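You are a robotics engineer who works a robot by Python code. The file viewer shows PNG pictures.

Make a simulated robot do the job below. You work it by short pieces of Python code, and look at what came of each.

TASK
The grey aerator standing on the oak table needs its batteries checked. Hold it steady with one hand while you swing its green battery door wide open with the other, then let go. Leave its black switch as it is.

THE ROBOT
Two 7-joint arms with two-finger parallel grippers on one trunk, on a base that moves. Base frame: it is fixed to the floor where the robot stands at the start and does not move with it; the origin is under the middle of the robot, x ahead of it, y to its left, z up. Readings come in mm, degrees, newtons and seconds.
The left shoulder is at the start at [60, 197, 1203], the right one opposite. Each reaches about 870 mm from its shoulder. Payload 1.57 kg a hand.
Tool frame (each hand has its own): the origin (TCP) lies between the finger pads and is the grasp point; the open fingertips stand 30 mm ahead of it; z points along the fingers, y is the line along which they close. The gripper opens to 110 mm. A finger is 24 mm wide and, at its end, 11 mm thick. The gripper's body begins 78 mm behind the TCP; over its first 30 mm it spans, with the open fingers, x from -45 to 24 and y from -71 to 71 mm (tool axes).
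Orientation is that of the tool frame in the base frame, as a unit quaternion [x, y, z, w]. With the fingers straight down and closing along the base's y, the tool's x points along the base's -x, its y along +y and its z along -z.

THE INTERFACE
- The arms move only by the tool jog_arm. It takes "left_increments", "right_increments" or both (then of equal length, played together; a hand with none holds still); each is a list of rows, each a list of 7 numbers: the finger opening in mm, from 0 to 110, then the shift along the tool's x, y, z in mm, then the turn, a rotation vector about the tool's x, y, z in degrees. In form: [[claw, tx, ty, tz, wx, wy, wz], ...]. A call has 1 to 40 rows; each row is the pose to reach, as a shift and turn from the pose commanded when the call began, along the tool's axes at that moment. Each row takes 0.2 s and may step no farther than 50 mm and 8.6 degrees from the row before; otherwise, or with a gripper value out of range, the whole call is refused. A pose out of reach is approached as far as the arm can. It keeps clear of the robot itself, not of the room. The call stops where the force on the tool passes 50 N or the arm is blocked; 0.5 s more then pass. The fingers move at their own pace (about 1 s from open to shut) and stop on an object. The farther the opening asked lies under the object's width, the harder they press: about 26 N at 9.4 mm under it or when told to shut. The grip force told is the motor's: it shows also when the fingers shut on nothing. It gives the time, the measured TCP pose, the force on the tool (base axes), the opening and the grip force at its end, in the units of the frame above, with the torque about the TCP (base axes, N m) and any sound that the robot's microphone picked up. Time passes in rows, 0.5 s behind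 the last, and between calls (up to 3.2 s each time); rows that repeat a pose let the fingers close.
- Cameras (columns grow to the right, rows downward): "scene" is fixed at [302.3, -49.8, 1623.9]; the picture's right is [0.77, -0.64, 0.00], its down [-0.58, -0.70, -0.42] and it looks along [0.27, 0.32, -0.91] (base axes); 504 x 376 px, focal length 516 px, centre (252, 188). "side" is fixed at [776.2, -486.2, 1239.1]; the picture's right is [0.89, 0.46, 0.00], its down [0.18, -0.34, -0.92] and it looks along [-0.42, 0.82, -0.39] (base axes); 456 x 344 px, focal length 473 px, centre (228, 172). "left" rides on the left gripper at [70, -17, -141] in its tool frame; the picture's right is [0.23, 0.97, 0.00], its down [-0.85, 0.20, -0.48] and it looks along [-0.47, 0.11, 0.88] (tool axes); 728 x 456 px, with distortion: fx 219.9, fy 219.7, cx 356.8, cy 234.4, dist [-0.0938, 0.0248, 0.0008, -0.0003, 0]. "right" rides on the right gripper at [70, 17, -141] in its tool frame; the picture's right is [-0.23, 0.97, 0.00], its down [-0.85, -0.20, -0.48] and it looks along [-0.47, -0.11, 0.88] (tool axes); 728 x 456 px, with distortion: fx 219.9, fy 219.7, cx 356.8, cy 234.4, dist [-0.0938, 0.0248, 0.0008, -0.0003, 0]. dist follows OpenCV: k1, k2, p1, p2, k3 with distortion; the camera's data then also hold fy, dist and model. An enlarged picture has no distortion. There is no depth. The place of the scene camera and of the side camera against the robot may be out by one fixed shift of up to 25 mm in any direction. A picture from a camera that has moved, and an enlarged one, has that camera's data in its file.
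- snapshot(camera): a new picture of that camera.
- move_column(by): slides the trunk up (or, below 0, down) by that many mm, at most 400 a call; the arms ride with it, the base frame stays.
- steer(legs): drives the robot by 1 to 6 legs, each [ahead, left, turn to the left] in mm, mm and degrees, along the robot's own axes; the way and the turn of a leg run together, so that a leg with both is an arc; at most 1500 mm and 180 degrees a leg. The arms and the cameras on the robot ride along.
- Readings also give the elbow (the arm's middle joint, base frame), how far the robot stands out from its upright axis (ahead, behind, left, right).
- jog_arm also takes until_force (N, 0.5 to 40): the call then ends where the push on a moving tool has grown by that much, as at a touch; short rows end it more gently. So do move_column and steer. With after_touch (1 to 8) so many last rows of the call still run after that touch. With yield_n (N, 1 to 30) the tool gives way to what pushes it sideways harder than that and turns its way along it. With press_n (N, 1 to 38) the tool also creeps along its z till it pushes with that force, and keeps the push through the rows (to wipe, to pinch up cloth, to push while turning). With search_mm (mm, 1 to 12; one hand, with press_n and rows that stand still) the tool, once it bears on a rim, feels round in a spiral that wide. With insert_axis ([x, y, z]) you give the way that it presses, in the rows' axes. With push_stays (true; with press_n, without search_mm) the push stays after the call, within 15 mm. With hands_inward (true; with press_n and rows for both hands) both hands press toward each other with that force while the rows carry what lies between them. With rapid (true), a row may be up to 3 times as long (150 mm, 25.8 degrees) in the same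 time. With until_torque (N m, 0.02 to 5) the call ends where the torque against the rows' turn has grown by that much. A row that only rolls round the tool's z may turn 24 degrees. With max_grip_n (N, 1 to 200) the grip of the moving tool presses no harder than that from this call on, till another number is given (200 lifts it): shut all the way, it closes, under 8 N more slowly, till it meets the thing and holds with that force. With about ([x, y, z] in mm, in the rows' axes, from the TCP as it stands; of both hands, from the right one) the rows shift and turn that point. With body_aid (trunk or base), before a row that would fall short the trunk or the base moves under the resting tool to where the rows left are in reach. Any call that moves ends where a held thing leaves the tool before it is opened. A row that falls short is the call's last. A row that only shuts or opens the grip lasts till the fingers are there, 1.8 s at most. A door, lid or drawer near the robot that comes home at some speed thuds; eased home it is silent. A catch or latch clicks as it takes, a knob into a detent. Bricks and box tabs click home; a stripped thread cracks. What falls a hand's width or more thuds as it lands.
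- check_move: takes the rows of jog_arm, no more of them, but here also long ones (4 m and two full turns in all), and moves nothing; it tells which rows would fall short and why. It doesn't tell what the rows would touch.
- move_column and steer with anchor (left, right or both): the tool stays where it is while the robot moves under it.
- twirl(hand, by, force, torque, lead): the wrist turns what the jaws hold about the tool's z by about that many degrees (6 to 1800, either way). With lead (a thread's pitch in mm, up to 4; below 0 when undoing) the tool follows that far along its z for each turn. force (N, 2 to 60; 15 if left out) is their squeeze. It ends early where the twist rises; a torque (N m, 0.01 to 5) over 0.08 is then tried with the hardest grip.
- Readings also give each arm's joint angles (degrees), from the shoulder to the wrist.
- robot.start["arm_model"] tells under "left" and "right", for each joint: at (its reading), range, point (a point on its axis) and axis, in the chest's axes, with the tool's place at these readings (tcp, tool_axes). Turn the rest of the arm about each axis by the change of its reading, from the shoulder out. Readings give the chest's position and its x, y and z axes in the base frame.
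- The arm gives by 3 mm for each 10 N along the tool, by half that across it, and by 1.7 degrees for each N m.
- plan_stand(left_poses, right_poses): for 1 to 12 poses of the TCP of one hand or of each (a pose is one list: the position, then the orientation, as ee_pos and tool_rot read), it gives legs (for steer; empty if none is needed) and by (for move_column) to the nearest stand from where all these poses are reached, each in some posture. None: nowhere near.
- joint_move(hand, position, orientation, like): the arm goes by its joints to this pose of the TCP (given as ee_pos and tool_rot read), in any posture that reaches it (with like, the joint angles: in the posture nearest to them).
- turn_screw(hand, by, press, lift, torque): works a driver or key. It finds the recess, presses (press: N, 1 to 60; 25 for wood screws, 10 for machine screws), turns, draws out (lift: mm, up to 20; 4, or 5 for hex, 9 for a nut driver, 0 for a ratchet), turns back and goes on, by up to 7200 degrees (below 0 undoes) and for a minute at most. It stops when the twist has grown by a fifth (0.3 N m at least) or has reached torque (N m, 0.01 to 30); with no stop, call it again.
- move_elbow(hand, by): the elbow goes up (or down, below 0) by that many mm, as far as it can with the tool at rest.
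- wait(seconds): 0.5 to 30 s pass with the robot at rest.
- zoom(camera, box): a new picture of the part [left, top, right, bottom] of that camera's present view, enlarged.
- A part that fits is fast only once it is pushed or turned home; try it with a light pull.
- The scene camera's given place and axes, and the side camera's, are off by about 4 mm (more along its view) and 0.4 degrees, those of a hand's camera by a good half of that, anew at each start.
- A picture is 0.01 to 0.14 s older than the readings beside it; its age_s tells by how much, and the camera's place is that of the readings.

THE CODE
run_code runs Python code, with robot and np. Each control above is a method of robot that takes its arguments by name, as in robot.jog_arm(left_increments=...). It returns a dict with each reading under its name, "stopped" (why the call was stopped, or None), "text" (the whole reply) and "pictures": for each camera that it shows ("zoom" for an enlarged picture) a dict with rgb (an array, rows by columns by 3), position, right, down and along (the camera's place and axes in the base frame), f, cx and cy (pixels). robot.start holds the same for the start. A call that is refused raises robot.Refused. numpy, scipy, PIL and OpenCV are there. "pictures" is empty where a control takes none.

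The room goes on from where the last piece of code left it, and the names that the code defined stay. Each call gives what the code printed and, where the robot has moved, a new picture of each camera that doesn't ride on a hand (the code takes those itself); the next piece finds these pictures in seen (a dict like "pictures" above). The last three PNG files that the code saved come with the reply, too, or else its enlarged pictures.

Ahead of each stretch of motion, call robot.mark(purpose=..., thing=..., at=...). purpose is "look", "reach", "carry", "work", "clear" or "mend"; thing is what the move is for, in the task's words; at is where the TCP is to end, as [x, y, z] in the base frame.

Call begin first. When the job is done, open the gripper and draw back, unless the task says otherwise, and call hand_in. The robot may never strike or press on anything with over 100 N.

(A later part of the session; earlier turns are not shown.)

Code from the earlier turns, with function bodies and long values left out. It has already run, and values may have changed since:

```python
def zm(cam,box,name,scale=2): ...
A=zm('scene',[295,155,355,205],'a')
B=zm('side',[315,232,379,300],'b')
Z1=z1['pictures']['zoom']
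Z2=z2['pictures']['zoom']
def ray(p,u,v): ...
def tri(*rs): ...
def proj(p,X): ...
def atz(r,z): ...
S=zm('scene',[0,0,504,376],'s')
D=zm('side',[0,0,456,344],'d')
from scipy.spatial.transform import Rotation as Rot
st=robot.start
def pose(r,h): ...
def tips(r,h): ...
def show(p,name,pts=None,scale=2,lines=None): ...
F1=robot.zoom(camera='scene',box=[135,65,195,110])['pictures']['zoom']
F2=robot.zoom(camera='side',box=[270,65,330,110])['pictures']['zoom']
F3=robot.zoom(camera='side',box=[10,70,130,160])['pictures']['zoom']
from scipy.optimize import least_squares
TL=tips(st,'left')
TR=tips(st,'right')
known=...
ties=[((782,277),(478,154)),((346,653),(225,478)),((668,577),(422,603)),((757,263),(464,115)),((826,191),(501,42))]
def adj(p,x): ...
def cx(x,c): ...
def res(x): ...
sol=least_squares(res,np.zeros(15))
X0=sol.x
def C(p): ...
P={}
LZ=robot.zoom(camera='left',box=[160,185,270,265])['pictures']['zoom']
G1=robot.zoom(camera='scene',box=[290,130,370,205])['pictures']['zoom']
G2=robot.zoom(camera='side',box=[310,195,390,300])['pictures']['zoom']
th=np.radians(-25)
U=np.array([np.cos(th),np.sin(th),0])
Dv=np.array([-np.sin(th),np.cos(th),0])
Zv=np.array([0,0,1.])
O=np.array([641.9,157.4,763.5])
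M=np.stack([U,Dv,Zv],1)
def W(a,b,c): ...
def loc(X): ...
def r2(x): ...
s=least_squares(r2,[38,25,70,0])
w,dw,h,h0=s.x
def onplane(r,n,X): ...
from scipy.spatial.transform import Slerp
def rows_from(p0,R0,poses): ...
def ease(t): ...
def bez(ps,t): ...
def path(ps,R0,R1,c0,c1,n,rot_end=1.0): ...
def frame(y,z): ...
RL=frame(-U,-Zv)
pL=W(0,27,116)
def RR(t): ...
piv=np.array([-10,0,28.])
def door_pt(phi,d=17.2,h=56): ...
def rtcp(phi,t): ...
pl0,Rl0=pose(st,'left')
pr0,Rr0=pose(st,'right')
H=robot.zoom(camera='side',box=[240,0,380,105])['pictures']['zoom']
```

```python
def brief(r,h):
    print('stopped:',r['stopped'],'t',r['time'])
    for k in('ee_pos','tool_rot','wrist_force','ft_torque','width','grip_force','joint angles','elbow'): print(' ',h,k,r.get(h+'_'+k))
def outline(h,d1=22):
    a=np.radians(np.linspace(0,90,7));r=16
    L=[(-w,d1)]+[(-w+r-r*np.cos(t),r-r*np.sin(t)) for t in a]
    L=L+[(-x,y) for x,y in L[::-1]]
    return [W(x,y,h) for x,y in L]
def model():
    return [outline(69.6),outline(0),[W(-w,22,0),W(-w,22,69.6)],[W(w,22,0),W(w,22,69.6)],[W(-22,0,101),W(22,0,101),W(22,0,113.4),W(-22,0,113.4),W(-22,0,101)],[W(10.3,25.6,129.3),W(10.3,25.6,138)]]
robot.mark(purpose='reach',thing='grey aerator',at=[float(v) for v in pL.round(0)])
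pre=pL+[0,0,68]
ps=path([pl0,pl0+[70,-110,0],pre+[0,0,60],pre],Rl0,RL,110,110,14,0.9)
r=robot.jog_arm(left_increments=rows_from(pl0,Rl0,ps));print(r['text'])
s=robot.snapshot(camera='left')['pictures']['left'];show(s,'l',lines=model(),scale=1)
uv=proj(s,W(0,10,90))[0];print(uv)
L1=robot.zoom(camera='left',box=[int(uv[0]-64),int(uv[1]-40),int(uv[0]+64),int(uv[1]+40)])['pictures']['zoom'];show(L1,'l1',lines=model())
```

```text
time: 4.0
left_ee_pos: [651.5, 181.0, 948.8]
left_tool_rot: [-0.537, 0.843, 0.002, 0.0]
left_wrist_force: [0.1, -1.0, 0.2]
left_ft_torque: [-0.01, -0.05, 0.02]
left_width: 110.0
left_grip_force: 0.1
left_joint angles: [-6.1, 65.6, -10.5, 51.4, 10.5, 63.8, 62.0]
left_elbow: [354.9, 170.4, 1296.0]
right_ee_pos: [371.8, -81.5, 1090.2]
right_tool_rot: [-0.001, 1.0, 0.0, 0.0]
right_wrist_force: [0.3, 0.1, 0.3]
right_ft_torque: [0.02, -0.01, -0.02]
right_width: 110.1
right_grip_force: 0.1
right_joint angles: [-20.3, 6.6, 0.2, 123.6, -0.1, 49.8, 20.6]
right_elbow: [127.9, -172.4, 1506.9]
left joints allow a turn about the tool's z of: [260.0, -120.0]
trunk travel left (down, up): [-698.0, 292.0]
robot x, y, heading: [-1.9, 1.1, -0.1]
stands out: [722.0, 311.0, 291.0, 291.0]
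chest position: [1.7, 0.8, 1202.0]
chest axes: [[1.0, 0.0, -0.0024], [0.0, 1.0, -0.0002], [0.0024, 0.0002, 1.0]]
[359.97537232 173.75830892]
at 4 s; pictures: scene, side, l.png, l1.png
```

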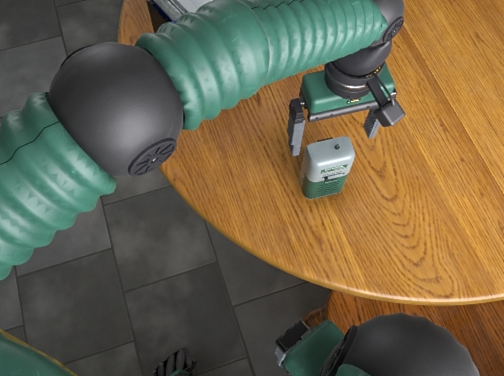

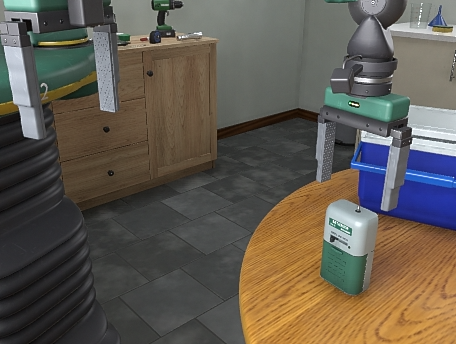

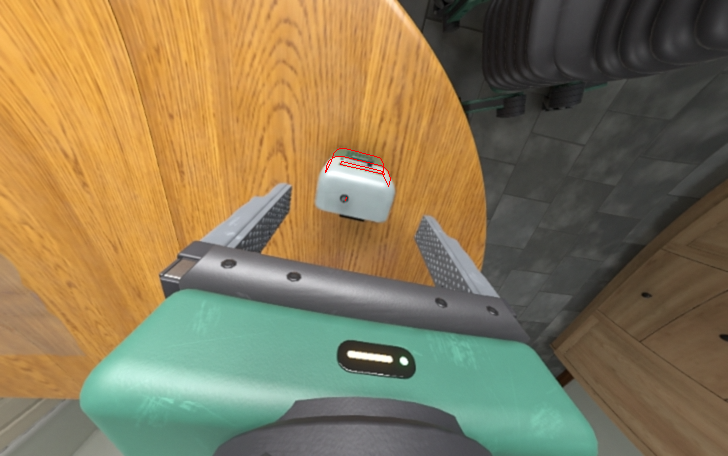

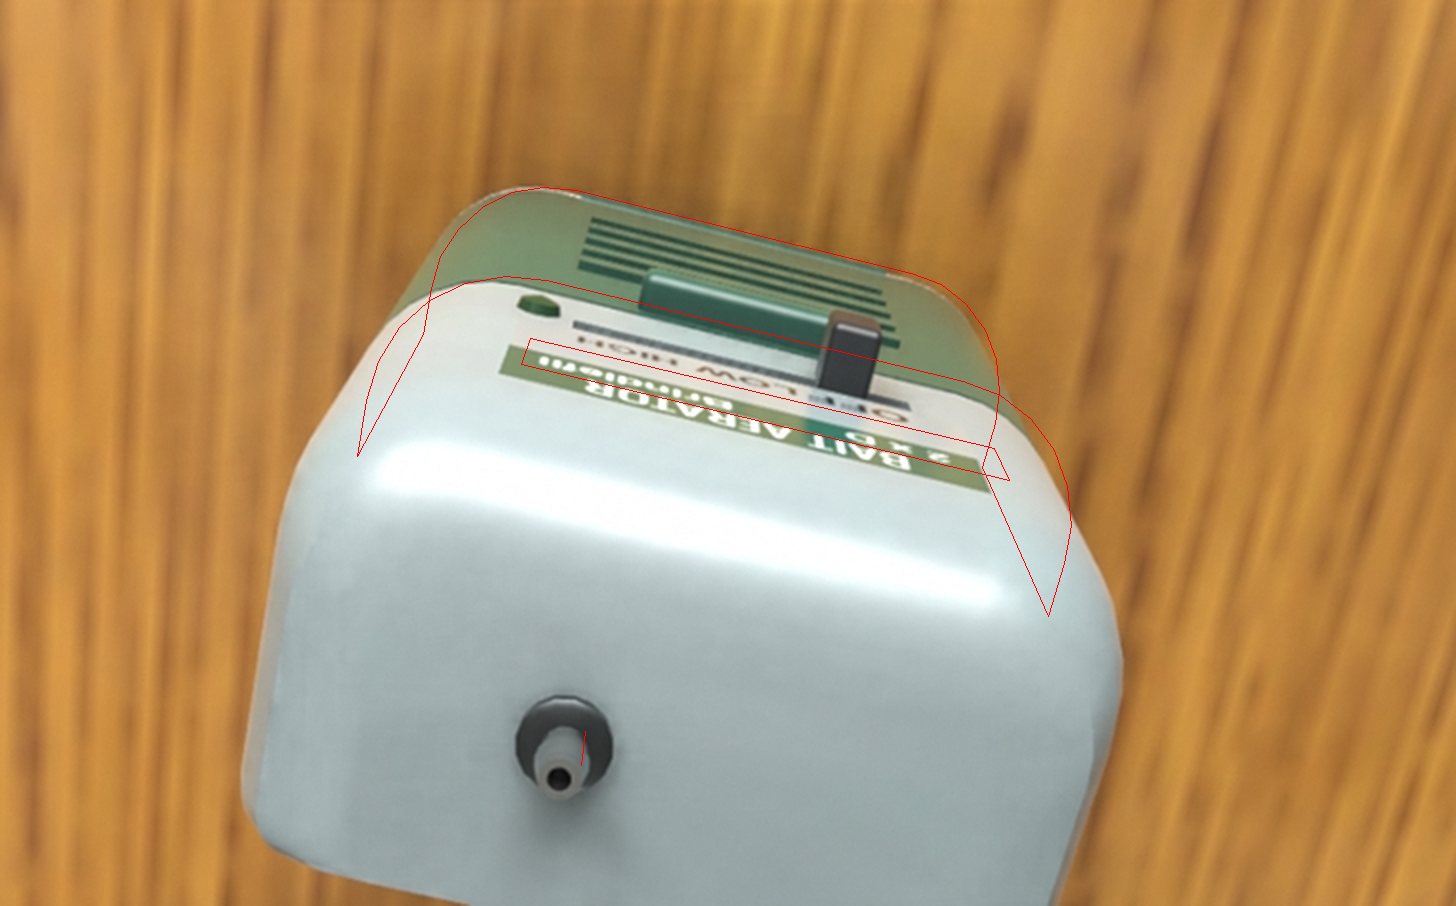

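```python
TL2=tips(r,'left')
F4=robot.zoom(camera='side',box=[305,150,405,225])['pictures']['zoom'];show(C(F4),'f4',TL2,scale=3)
F5=robot.zoom(camera='scene',box=[280,100,390,182])['pictures']['zoom'];show(C(F5),'f5',TL2,scale=3)
F6=robot.zoom(camera='left',box=[265,150,445,262])['pictures']['zoom'];show(F6,'f6',TL2,scale=2)
print((proj(C(F4),TL2)*3).round(),(proj(C(F5),TL2)*3).round(),(proj(F6,TL2)*2).round())
```

```text
[[1162.  740.]
 [1021.  805.]
 [1113.  846.]
 [1253.  779.]
 [ 354.  400.]
 [ 214.  452.]
 [ 143.  421.]
 [ 283.  370.]] [[1150.  363.]
 [1223.  543.]
 [1316.  521.]
 [1242.  342.]
 [ 216.  576.]
 [ 279.  761.]
 [ 183.  783.]
 [ 122.  597.]] [[ 230.  487.]
 [ 251.  270.]
 [ 141.  245.]
 [ 126.  465.]
 [1201.  691.]
 [1279.  501.]
 [1375.  522.]
 [1292.  710.]]
at 4 s; pictures: f4.png, f5.png, f6.png
```

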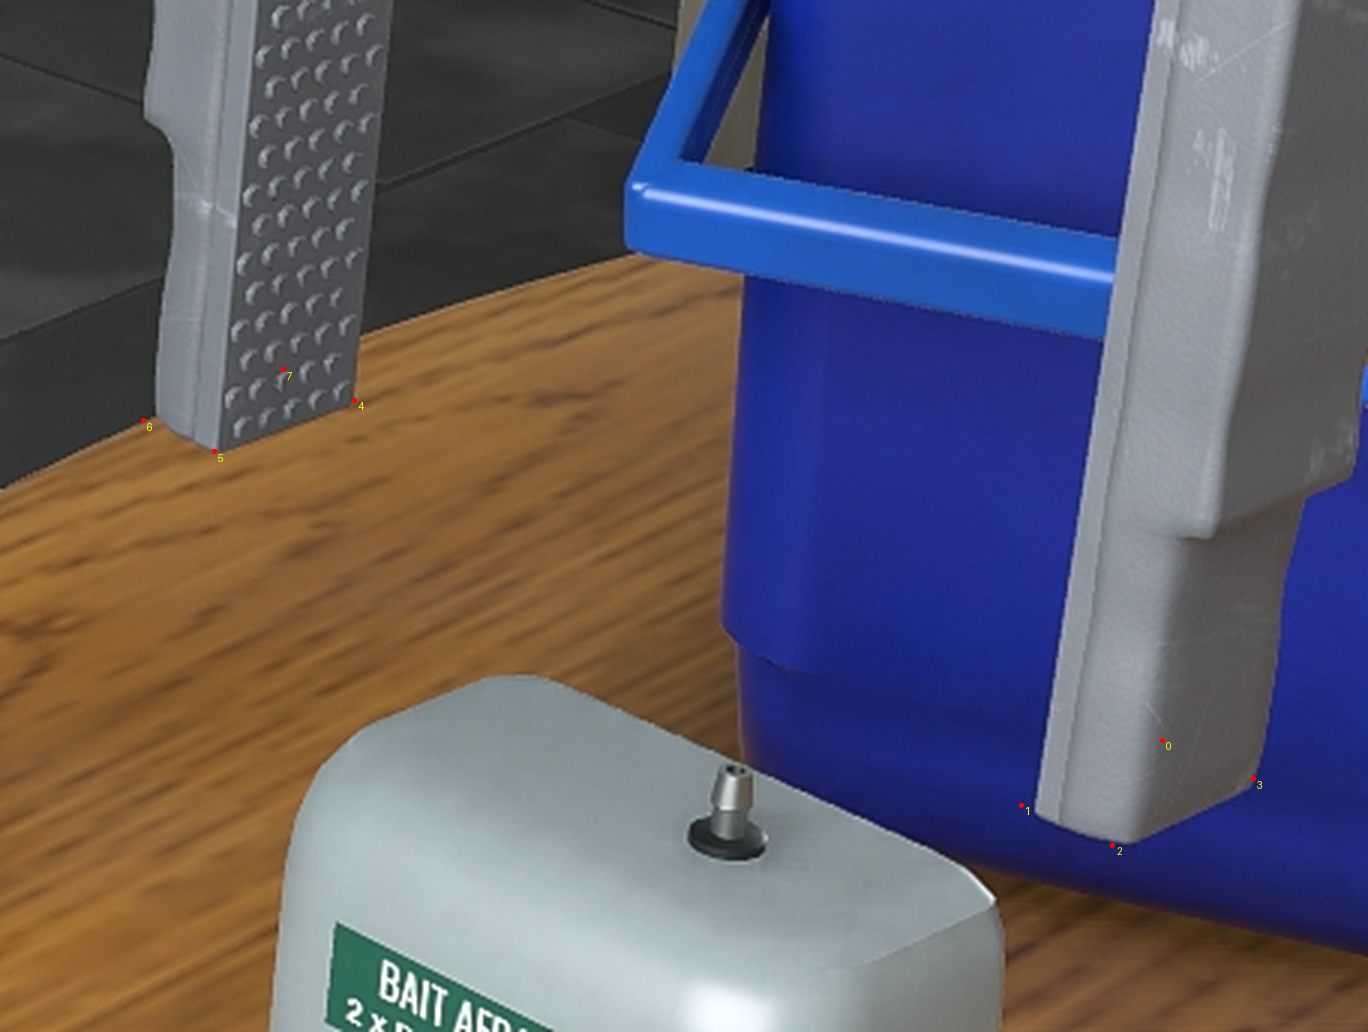

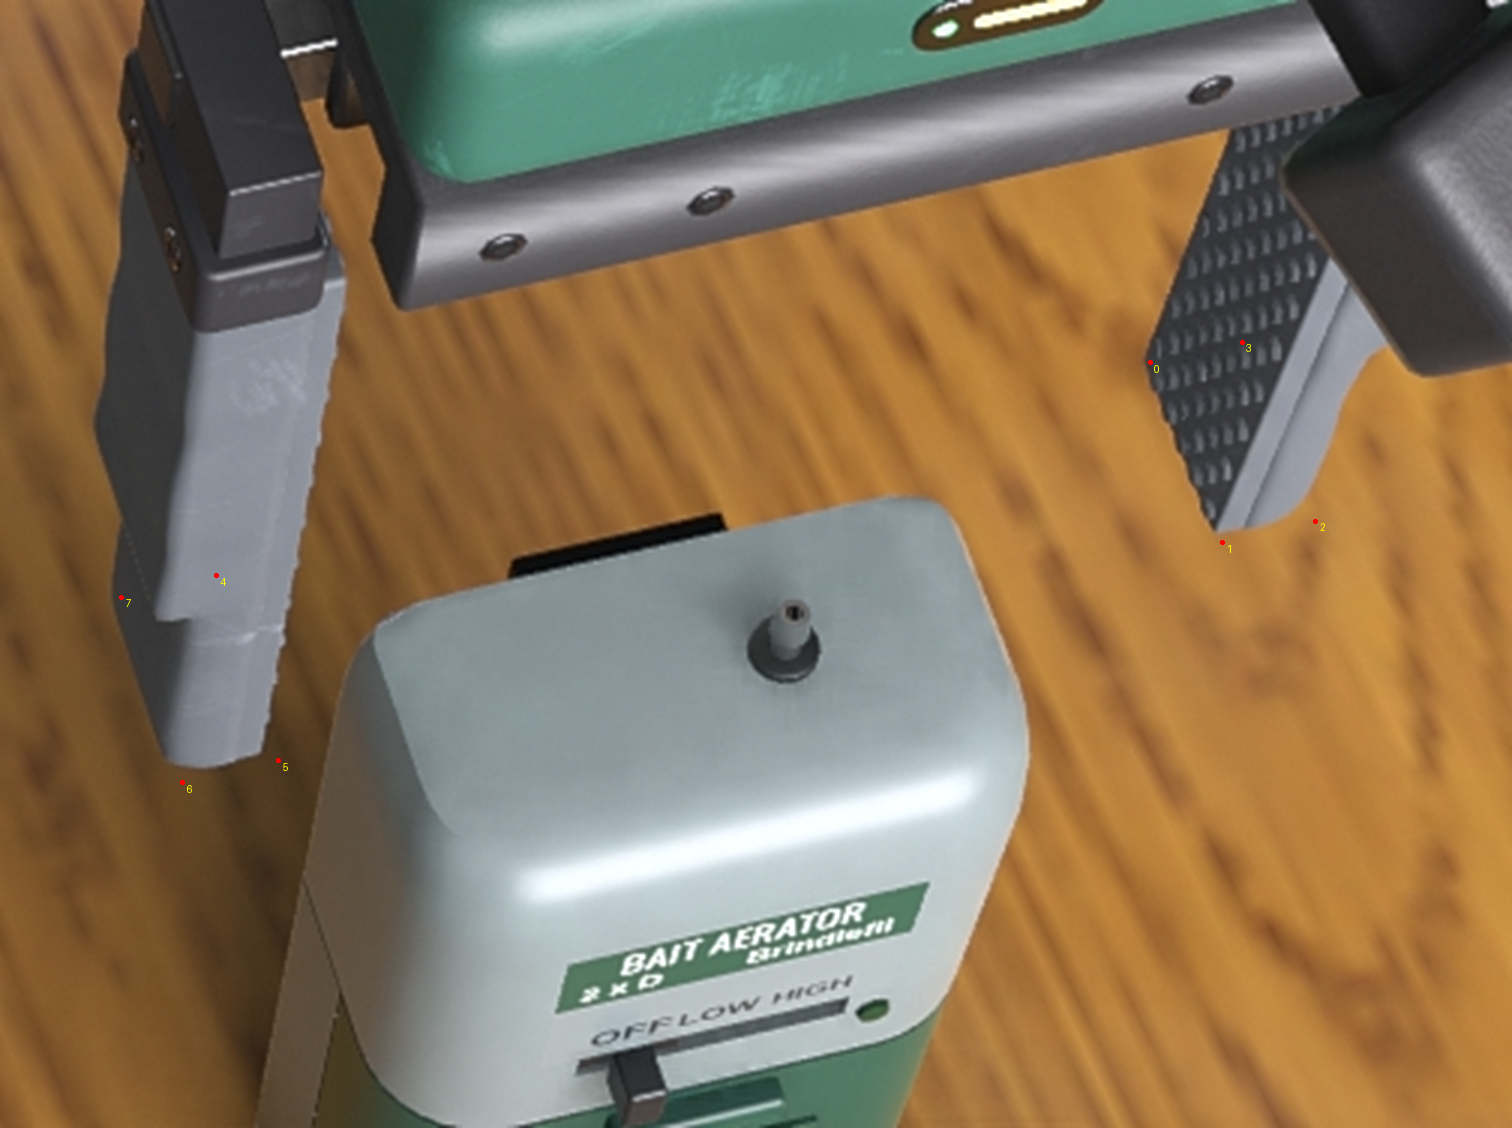

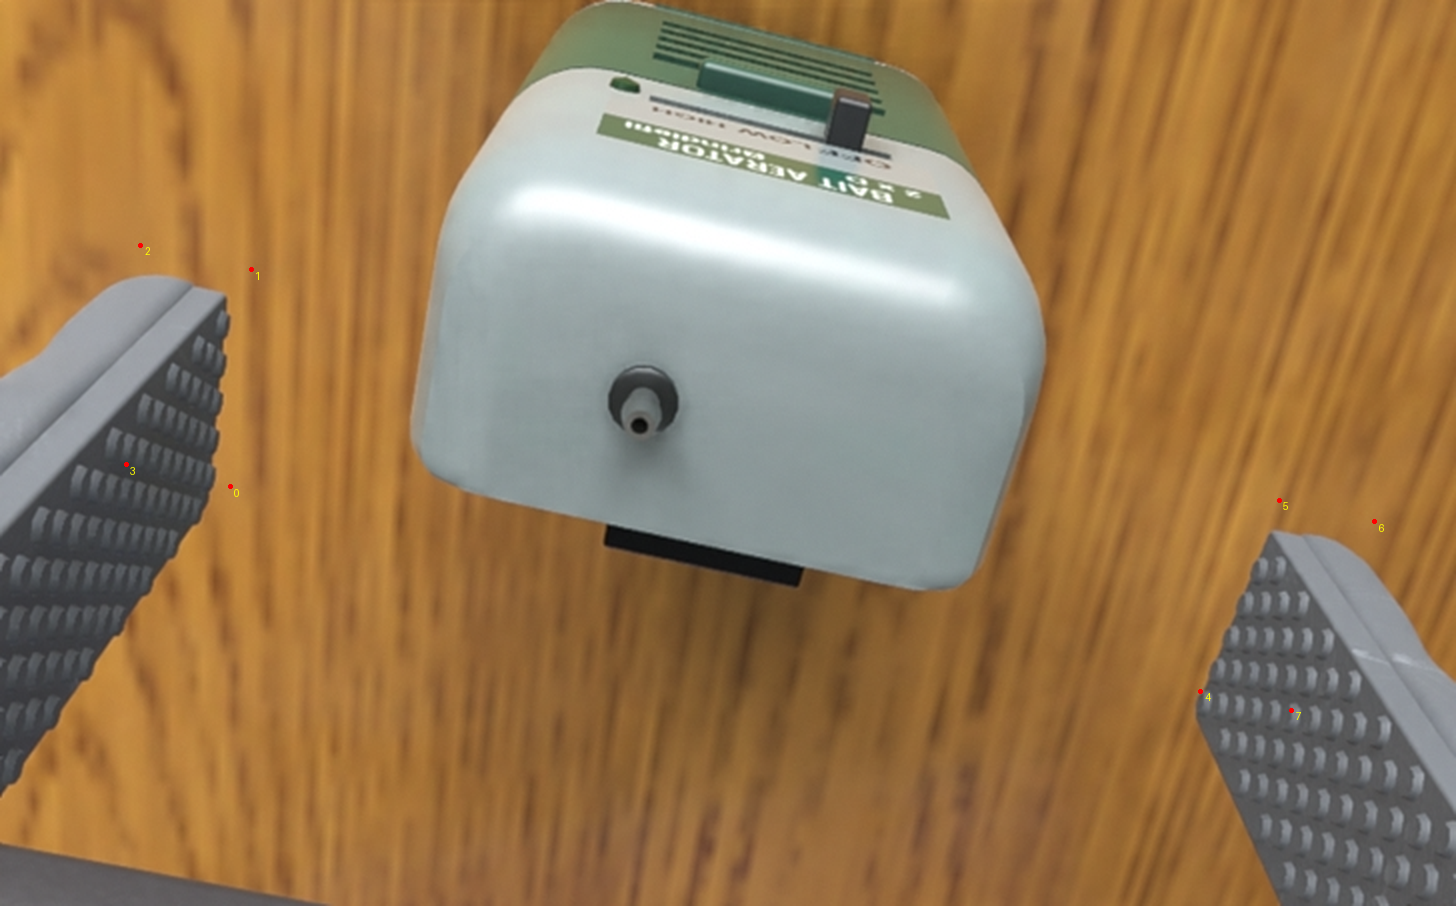

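```python
p0,R0=pose(r,'left')
ps=path([p0,pL+[0,0,35],pL],R0,RL,110,92,7)
ps+=[(pL,RL,c) for c in(82,74,62,62,62)]
r=robot.jog_arm(left_increments=rows_from(p0,R0,ps));brief(r,'left')
G3=robot.zoom(camera='side',box=[300,185,400,300])['pictures']['zoom'];show(C(G3),'g3',lines=model(),scale=3)
G4=robot.zoom(camera='scene',box=[285,125,375,205])['pictures']['zoom'];show(C(G4),'g4',lines=model(),scale=2)
```

```text
stopped: None t 7.5
  left ee_pos [652.8, 182.8, 879.2]
  left tool_rot [-0.536, 0.844, -0.001, -0.001]
  left wrist_force [0.0, -0.1, -0.2]
  left ft_torque [-0.02, -0.06, 0.03]
  left width 75.6
  left grip_force 25.0
  left joint angles [-5.3, 74.2, -9.8, 47.2, 11.1, 59.1, 61.8]
  left elbow [368.2, 174.7, 1254.3]
at 8 s; pictures: scene, side, g3.png, g4.png
```

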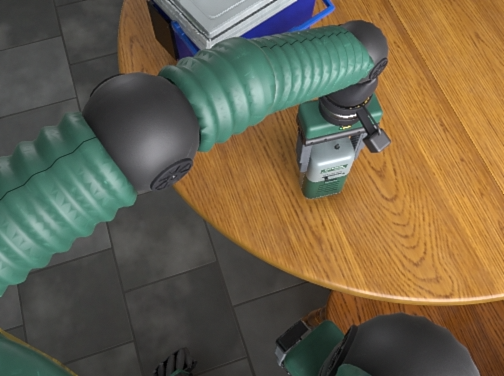

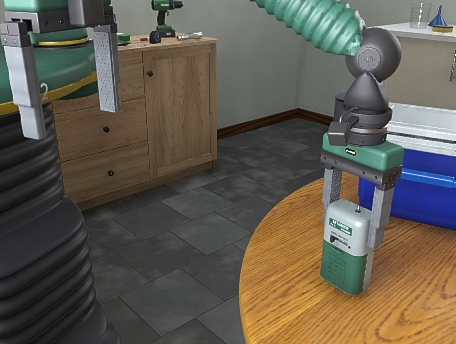

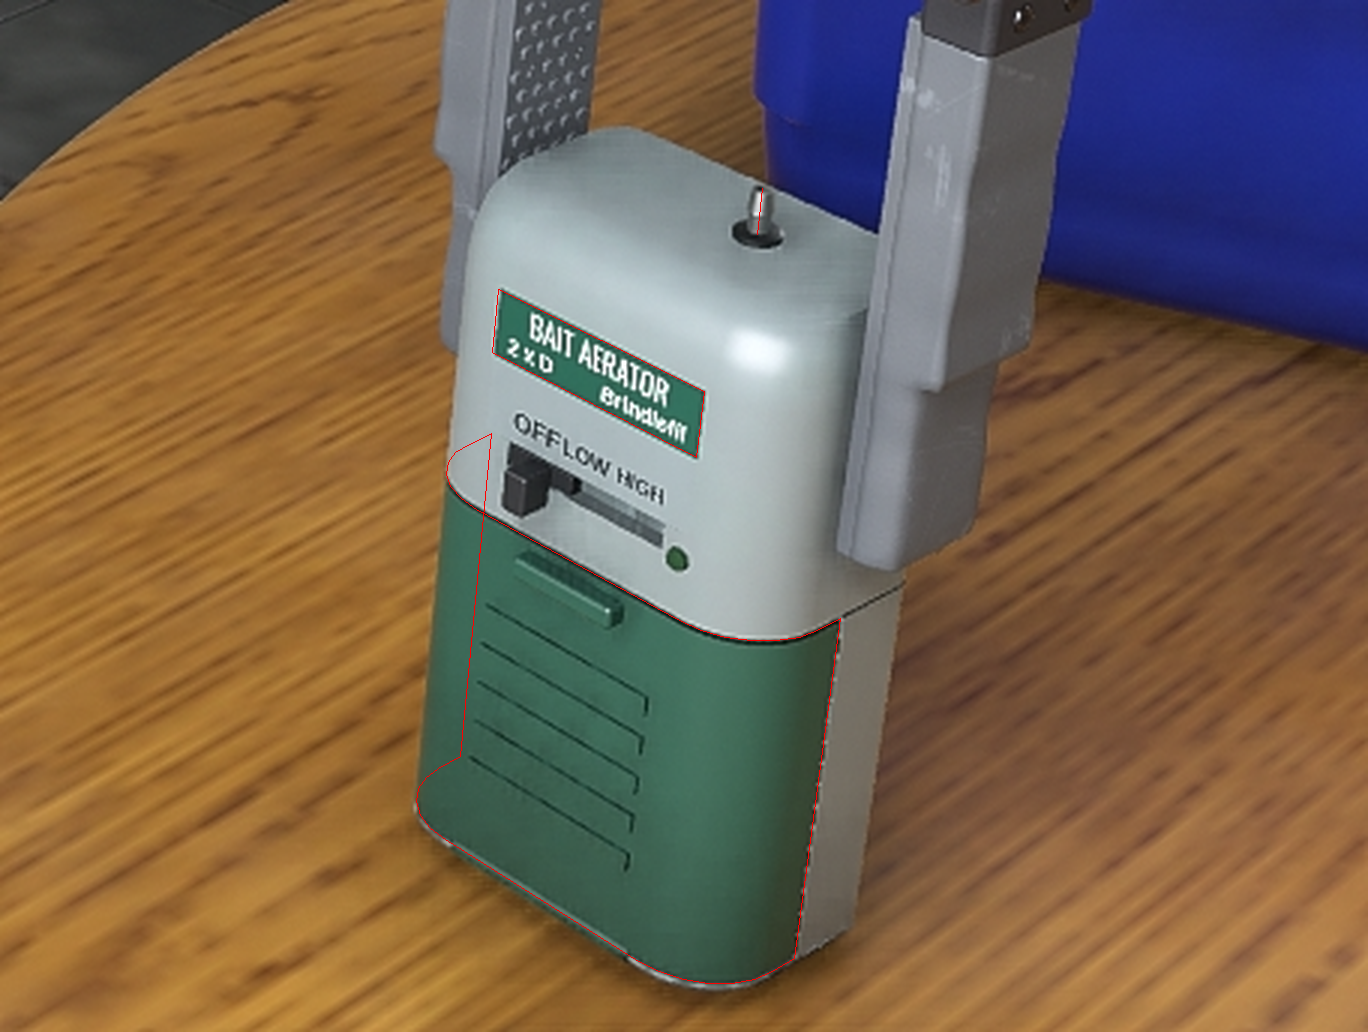

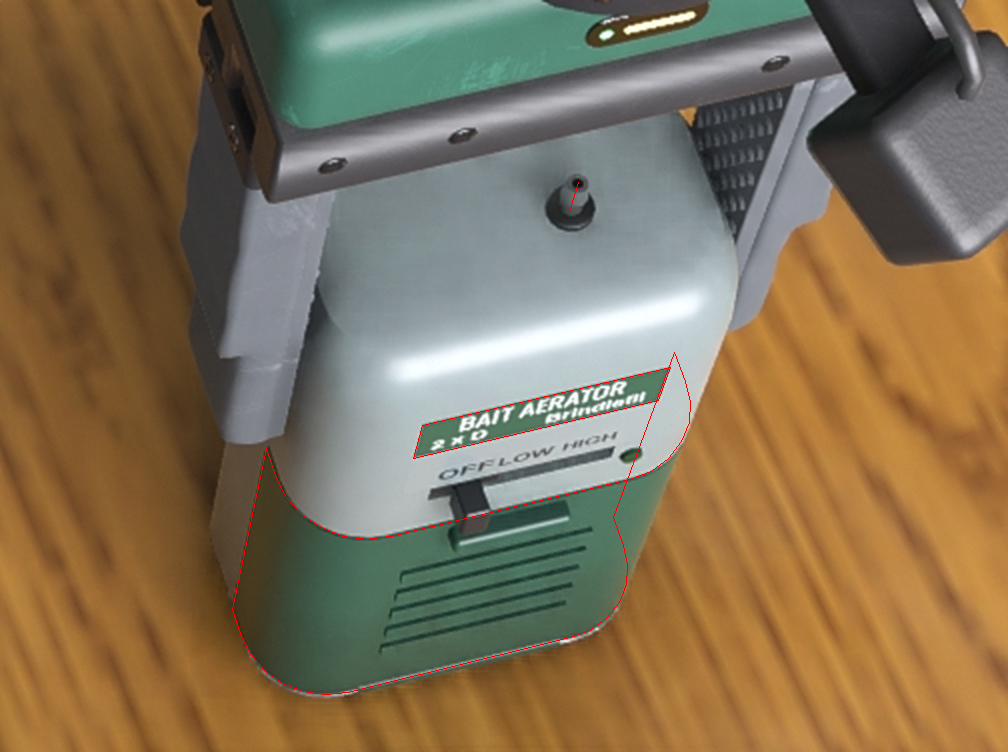

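```python
TH=42
g=rtcp(0,TH);Rg=RR(TH);zt=Rg[:,2]
pre=g-35*zt
p0,R0=pose(r,'right')
robot.mark(purpose='reach',thing='green battery door',at=[float(v) for v in g.round(0)])
ps=path([p0,p0+[70,20,-70],pre-75*zt,pre],R0,Rg,110,96,17,0.9)
rows=rows_from(p0,R0,ps)
c=robot.check_move(right_increments=rows)['text'];print(c)
if 'every row' in c:
    r=robot.jog_arm(right_increments=rows);brief(r,'right');brief(r,'left');print(pre)
    TR2=tips(r,'right')
    s=robot.snapshot(camera='right')['pictures']['right']
    R1=robot.zoom(camera='right',box=[260,140,470,272])['pictures']['zoom'];show(R1,'r1',TR2,lines=model())
    L2=robot.zoom(camera='left',box=[280,110,460,222])['pictures']['zoom'];show(L2,'l2',TR2,lines=model())
    G3=robot.zoom(camera='side',box=[280,195,400,300])['pictures']['zoom'];show(C(G3),'g3',TR2,lines=model(),scale=3)
```

```text
every row is in reach
stopped: None t 11.8
  right ee_pos [628.0, 124.6, 854.7]
  right tool_rot [-0.488, 0.772, 0.218, 0.344]
  right wrist_force [-0.6, 0.9, -0.5]
  right ft_torque [-0.01, -0.01, -0.01]
  right width 96.2
  right grip_force 0.0
  right joint angles [10.0, 86.2, 48.5, 72.4, -12.7, 8.9, -64.6]
  right elbow [370.8, -226.8, 1200.9]
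stopped: None t 11.8
  left ee_pos [653.0, 182.8, 879.2]
  left tool_rot [-0.536, 0.844, -0.001, -0.001]
  left wrist_force [-0.3, 0.3, 0.7]
  left ft_torque [0.02, -0.05, 0.0]
  left width 75.6
  left grip_force 25.7
  left joint angles [-5.3, 74.0, -9.8, 47.7, 11.1, 58.8, 61.8]
  left elbow [366.0, 174.0, 1252.4]
[626.55497178 124.49248079 854.22377995]
at 12 s; pictures: scene, side, r1.png, l2.png, g3.png
```

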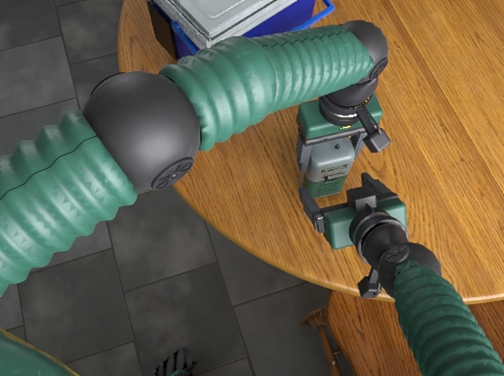

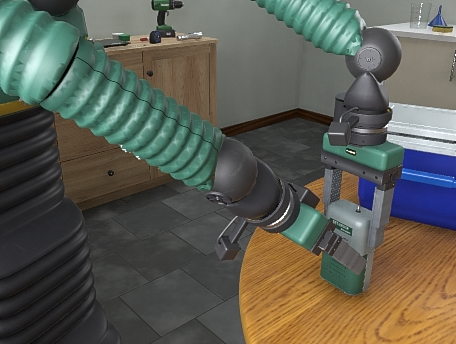

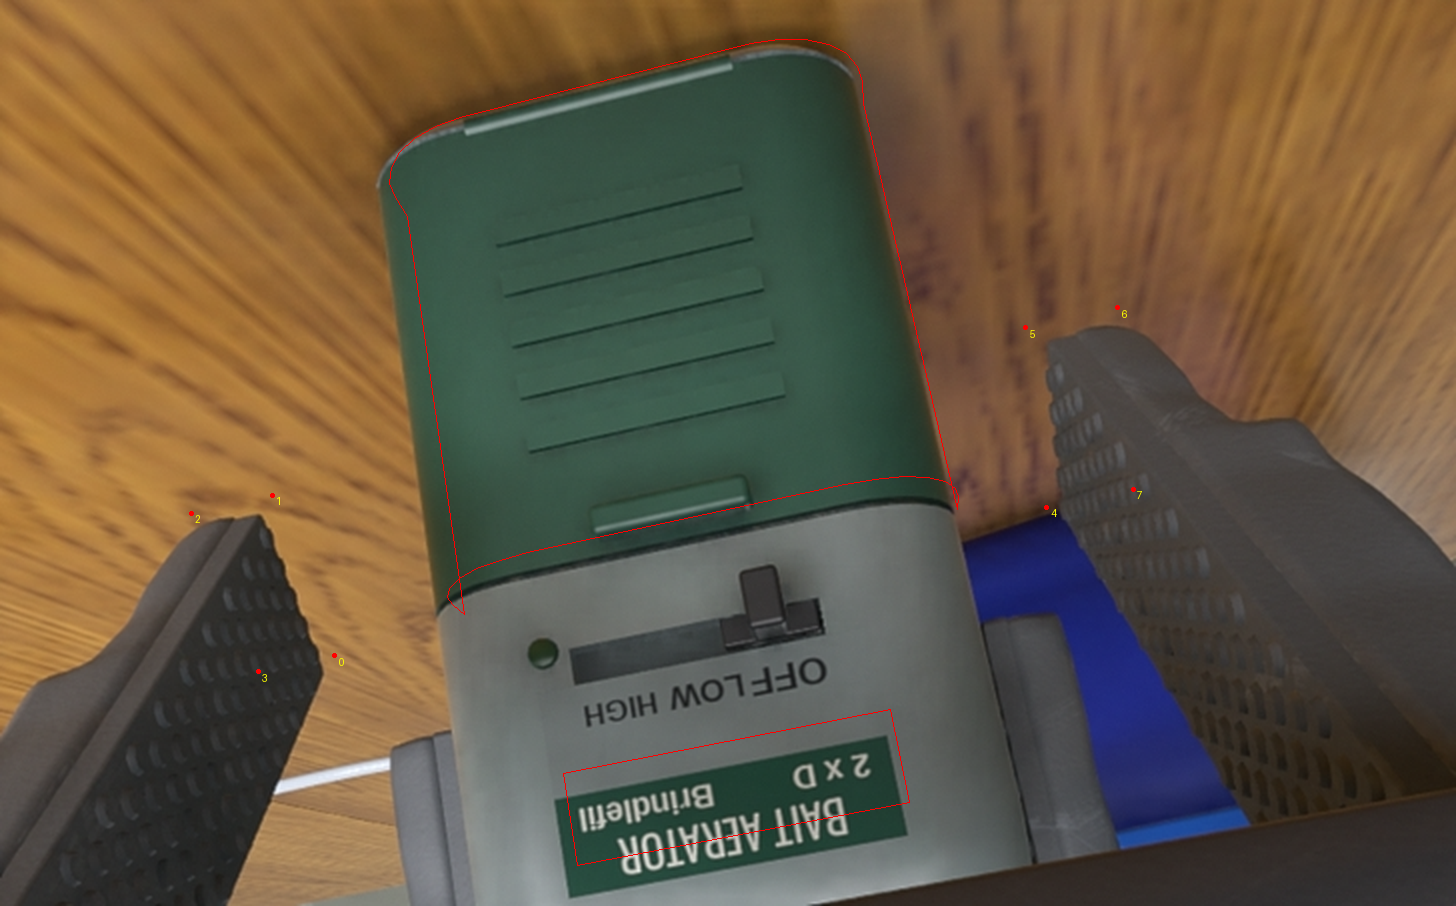

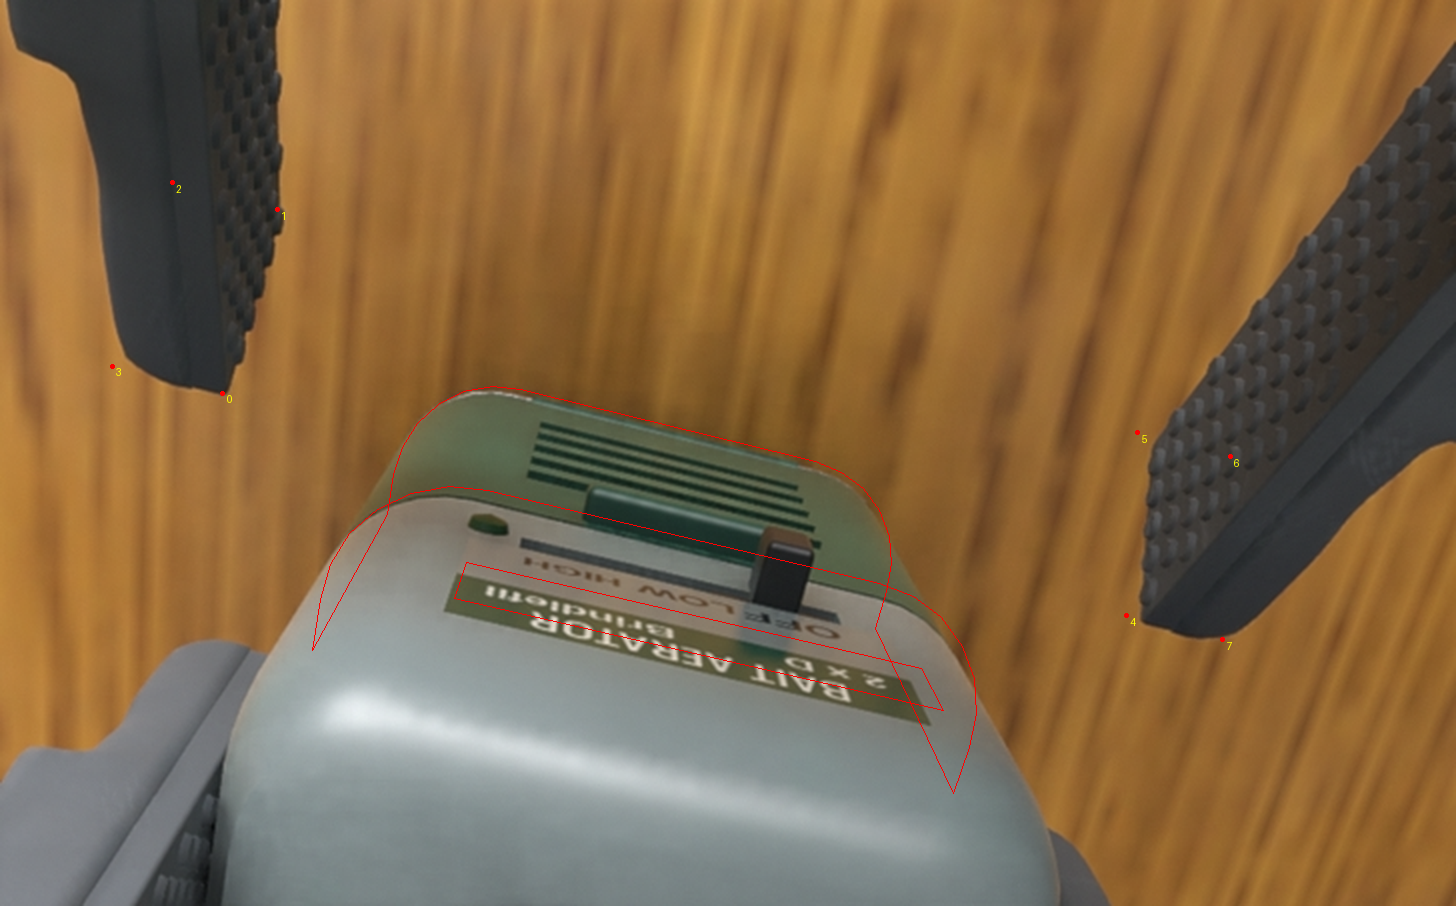

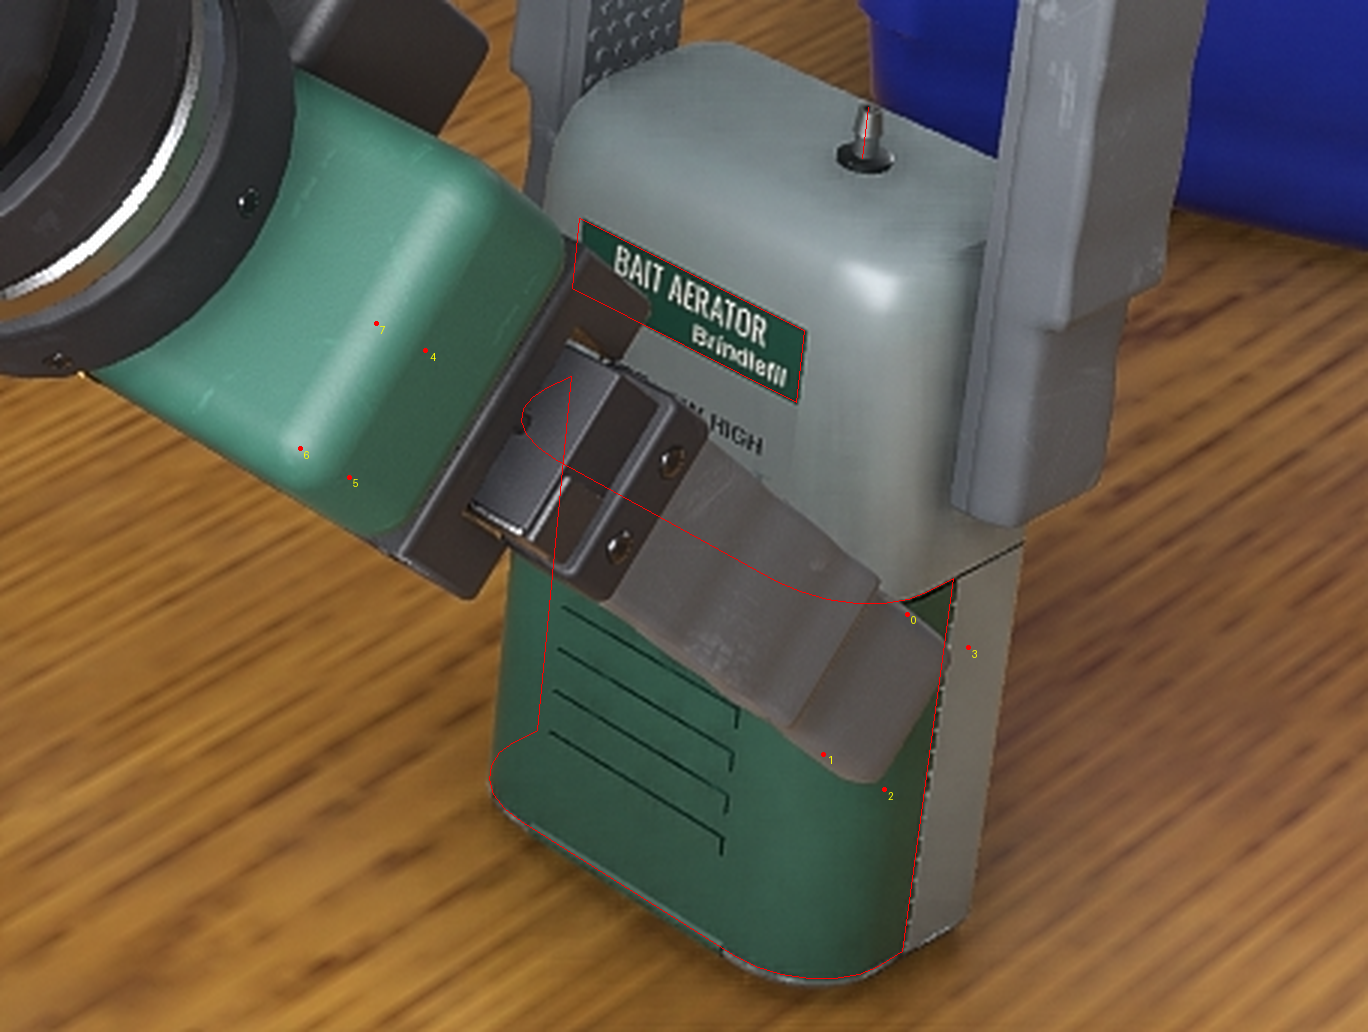

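```python
off=1.2*U+0.5*Dv
p0,R0=pose(r,'right')
ps=path([p0,g+off],R0,Rg,96,84,6)
r=robot.jog_arm(right_increments=rows_from(p0,R0,ps));brief(r,'right');print(g+off)
TR2=tips(r,'right');print([loc(t) for t in TR2[[0,1,4,5]]])
G3=robot.zoom(camera='side',box=[325,230,395,300])['pictures']['zoom'];show(C(G3),'g3',TR2,lines=model(),scale=2)
G4=robot.zoom(camera='scene',box=[290,160,360,212])['pictures']['zoom'];show(C(G4),'g4',TR2,lines=model(),scale=2)
R1=robot.zoom(camera='right',box=[260,140,470,272])['pictures']['zoom'];show(R1,'r1',TR2,lines=model())
```

```text
stopped: None t 13.3
  right ee_pos [636.1, 146.6, 831.5]
  right tool_rot [-0.493, 0.77, 0.216, 0.341]
  right wrist_force [1.0, 0.3, -0.2]
  right ft_torque [-0.03, 0.01, 0.0]
  right width 83.9
  right grip_force 0.1
  right joint angles [4.6, 91.7, 49.2, 61.8, -13.2, 12.4, -65.5]
  right elbow [373.0, -197.7, 1170.7]
[638.84618036 148.01162074 830.80420872]
[array([41.2, 18.1, 56.8]), array([41.3,  2. , 39.1]), array([-42.7,  17.9,  56.5]), array([-42.6,   1.7,  38.8])]
at 13 s; pictures: scene, side, g3.png, g4.png, r1.png
```

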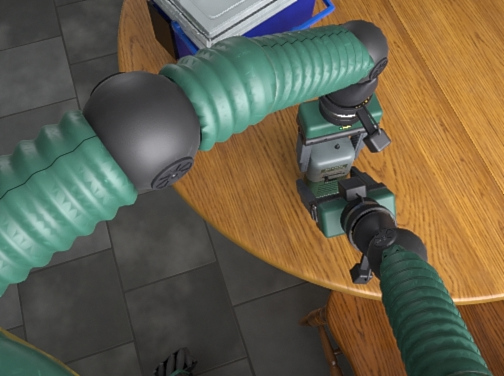

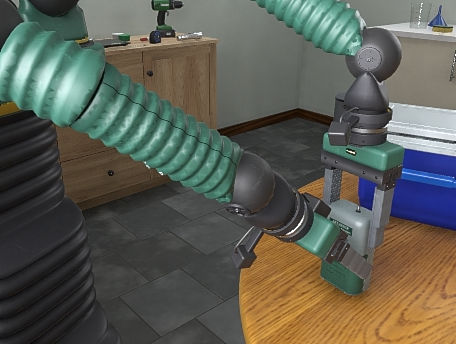

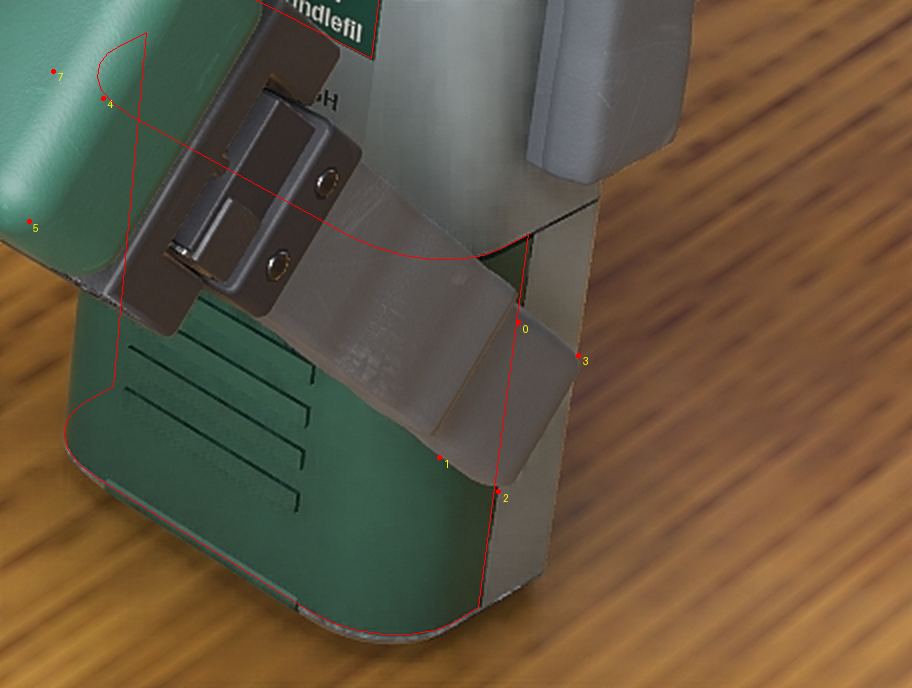

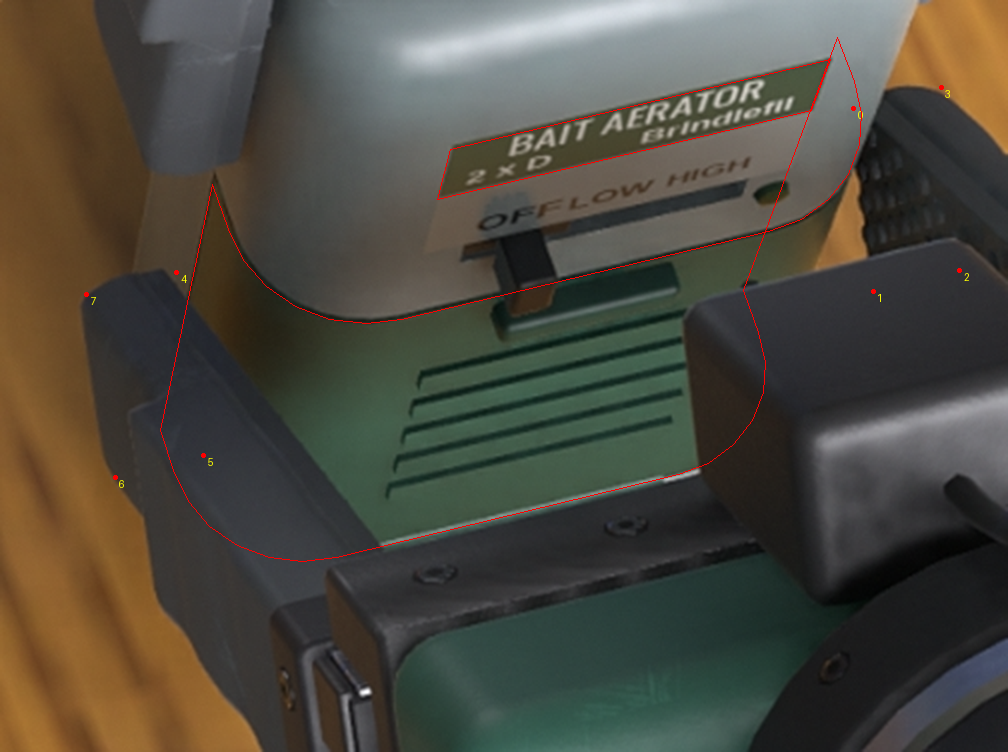

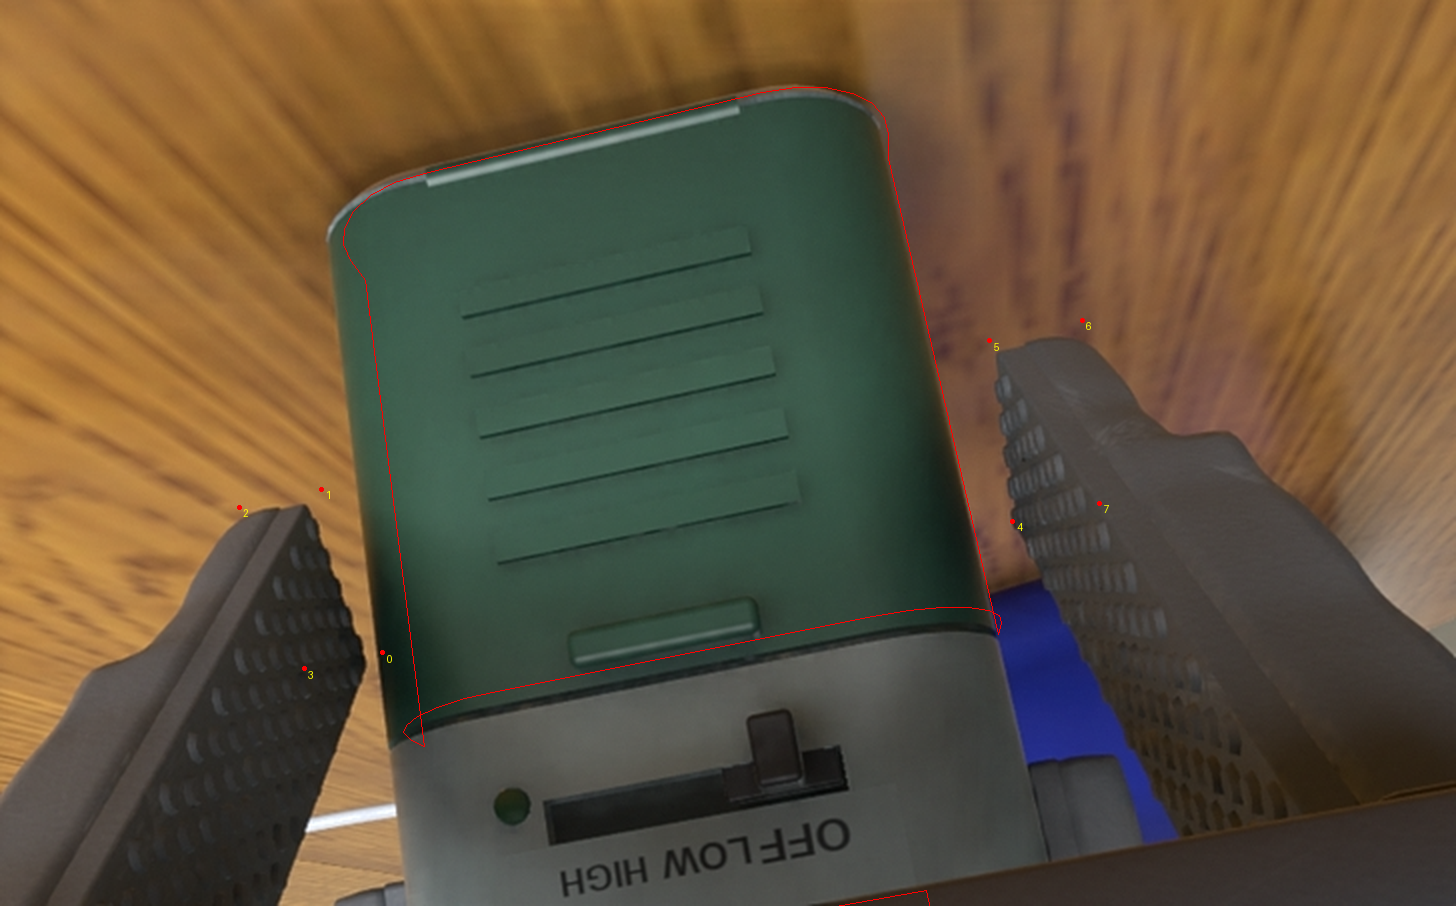

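```python
p0,R0=pose(r,'right')
dl=1.0*U+1.8*Dv
ps=[(p0+dl*0.6,R0,81),(p0+dl,R0,77),(p0+dl,R0,68),(p0+dl,R0,68),(p0+dl,R0,68)]
r=robot.jog_arm(right_increments=rows_from(p0,R0,ps));brief(r,'right');brief(r,'left')
TR2=tips(r,'right');print([loc(t) for t in TR2[[0,1,4,5]]])
G3=robot.zoom(camera='side',box=[325,230,395,300])['pictures']['zoom'];show(C(G3),'g3',TR2,lines=model(),scale=2)
G4=robot.zoom(camera='scene',box=[290,160,360,212])['pictures']['zoom'];show(C(G4),'g4',TR2,scale=2)
```

```text
stopped: None t 14.8
  right ee_pos [639.8, 148.5, 831.1]
  right tool_rot [-0.493, 0.77, 0.217, 0.342]
  right wrist_force [0.8, 0.4, -0.4]
  right ft_torque [-0.07, 0.01, -0.03]
  right width 75.1
  right grip_force 18.8
  right joint angles [4.3, 92.0, 49.4, 61.0, -13.2, 12.7, -65.6]
  right elbow [370.5, -192.7, 1170.4]
stopped: None t 14.8
  left ee_pos [653.2, 183.3, 879.2]
  left tool_rot [-0.536, 0.844, -0.001, -0.001]
  left wrist_force [0.3, 0.9, 0.4]
  left ft_torque [0.04, -0.05, -0.01]
  left width 75.6
  left grip_force 24.7
  left joint angles [-5.4, 73.9, -9.8, 47.7, 11.1, 58.8, 61.8]
  left elbow [366.0, 174.0, 1252.4]
[array([39.3, 21.4, 56.4]), array([39.5,  5.3, 38.7]), array([-35.8,  21.2,  56.2]), array([-35.6,   5.1,  38.4])]
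at 15 s; pictures: scene, side, g3.png, g4.png
```

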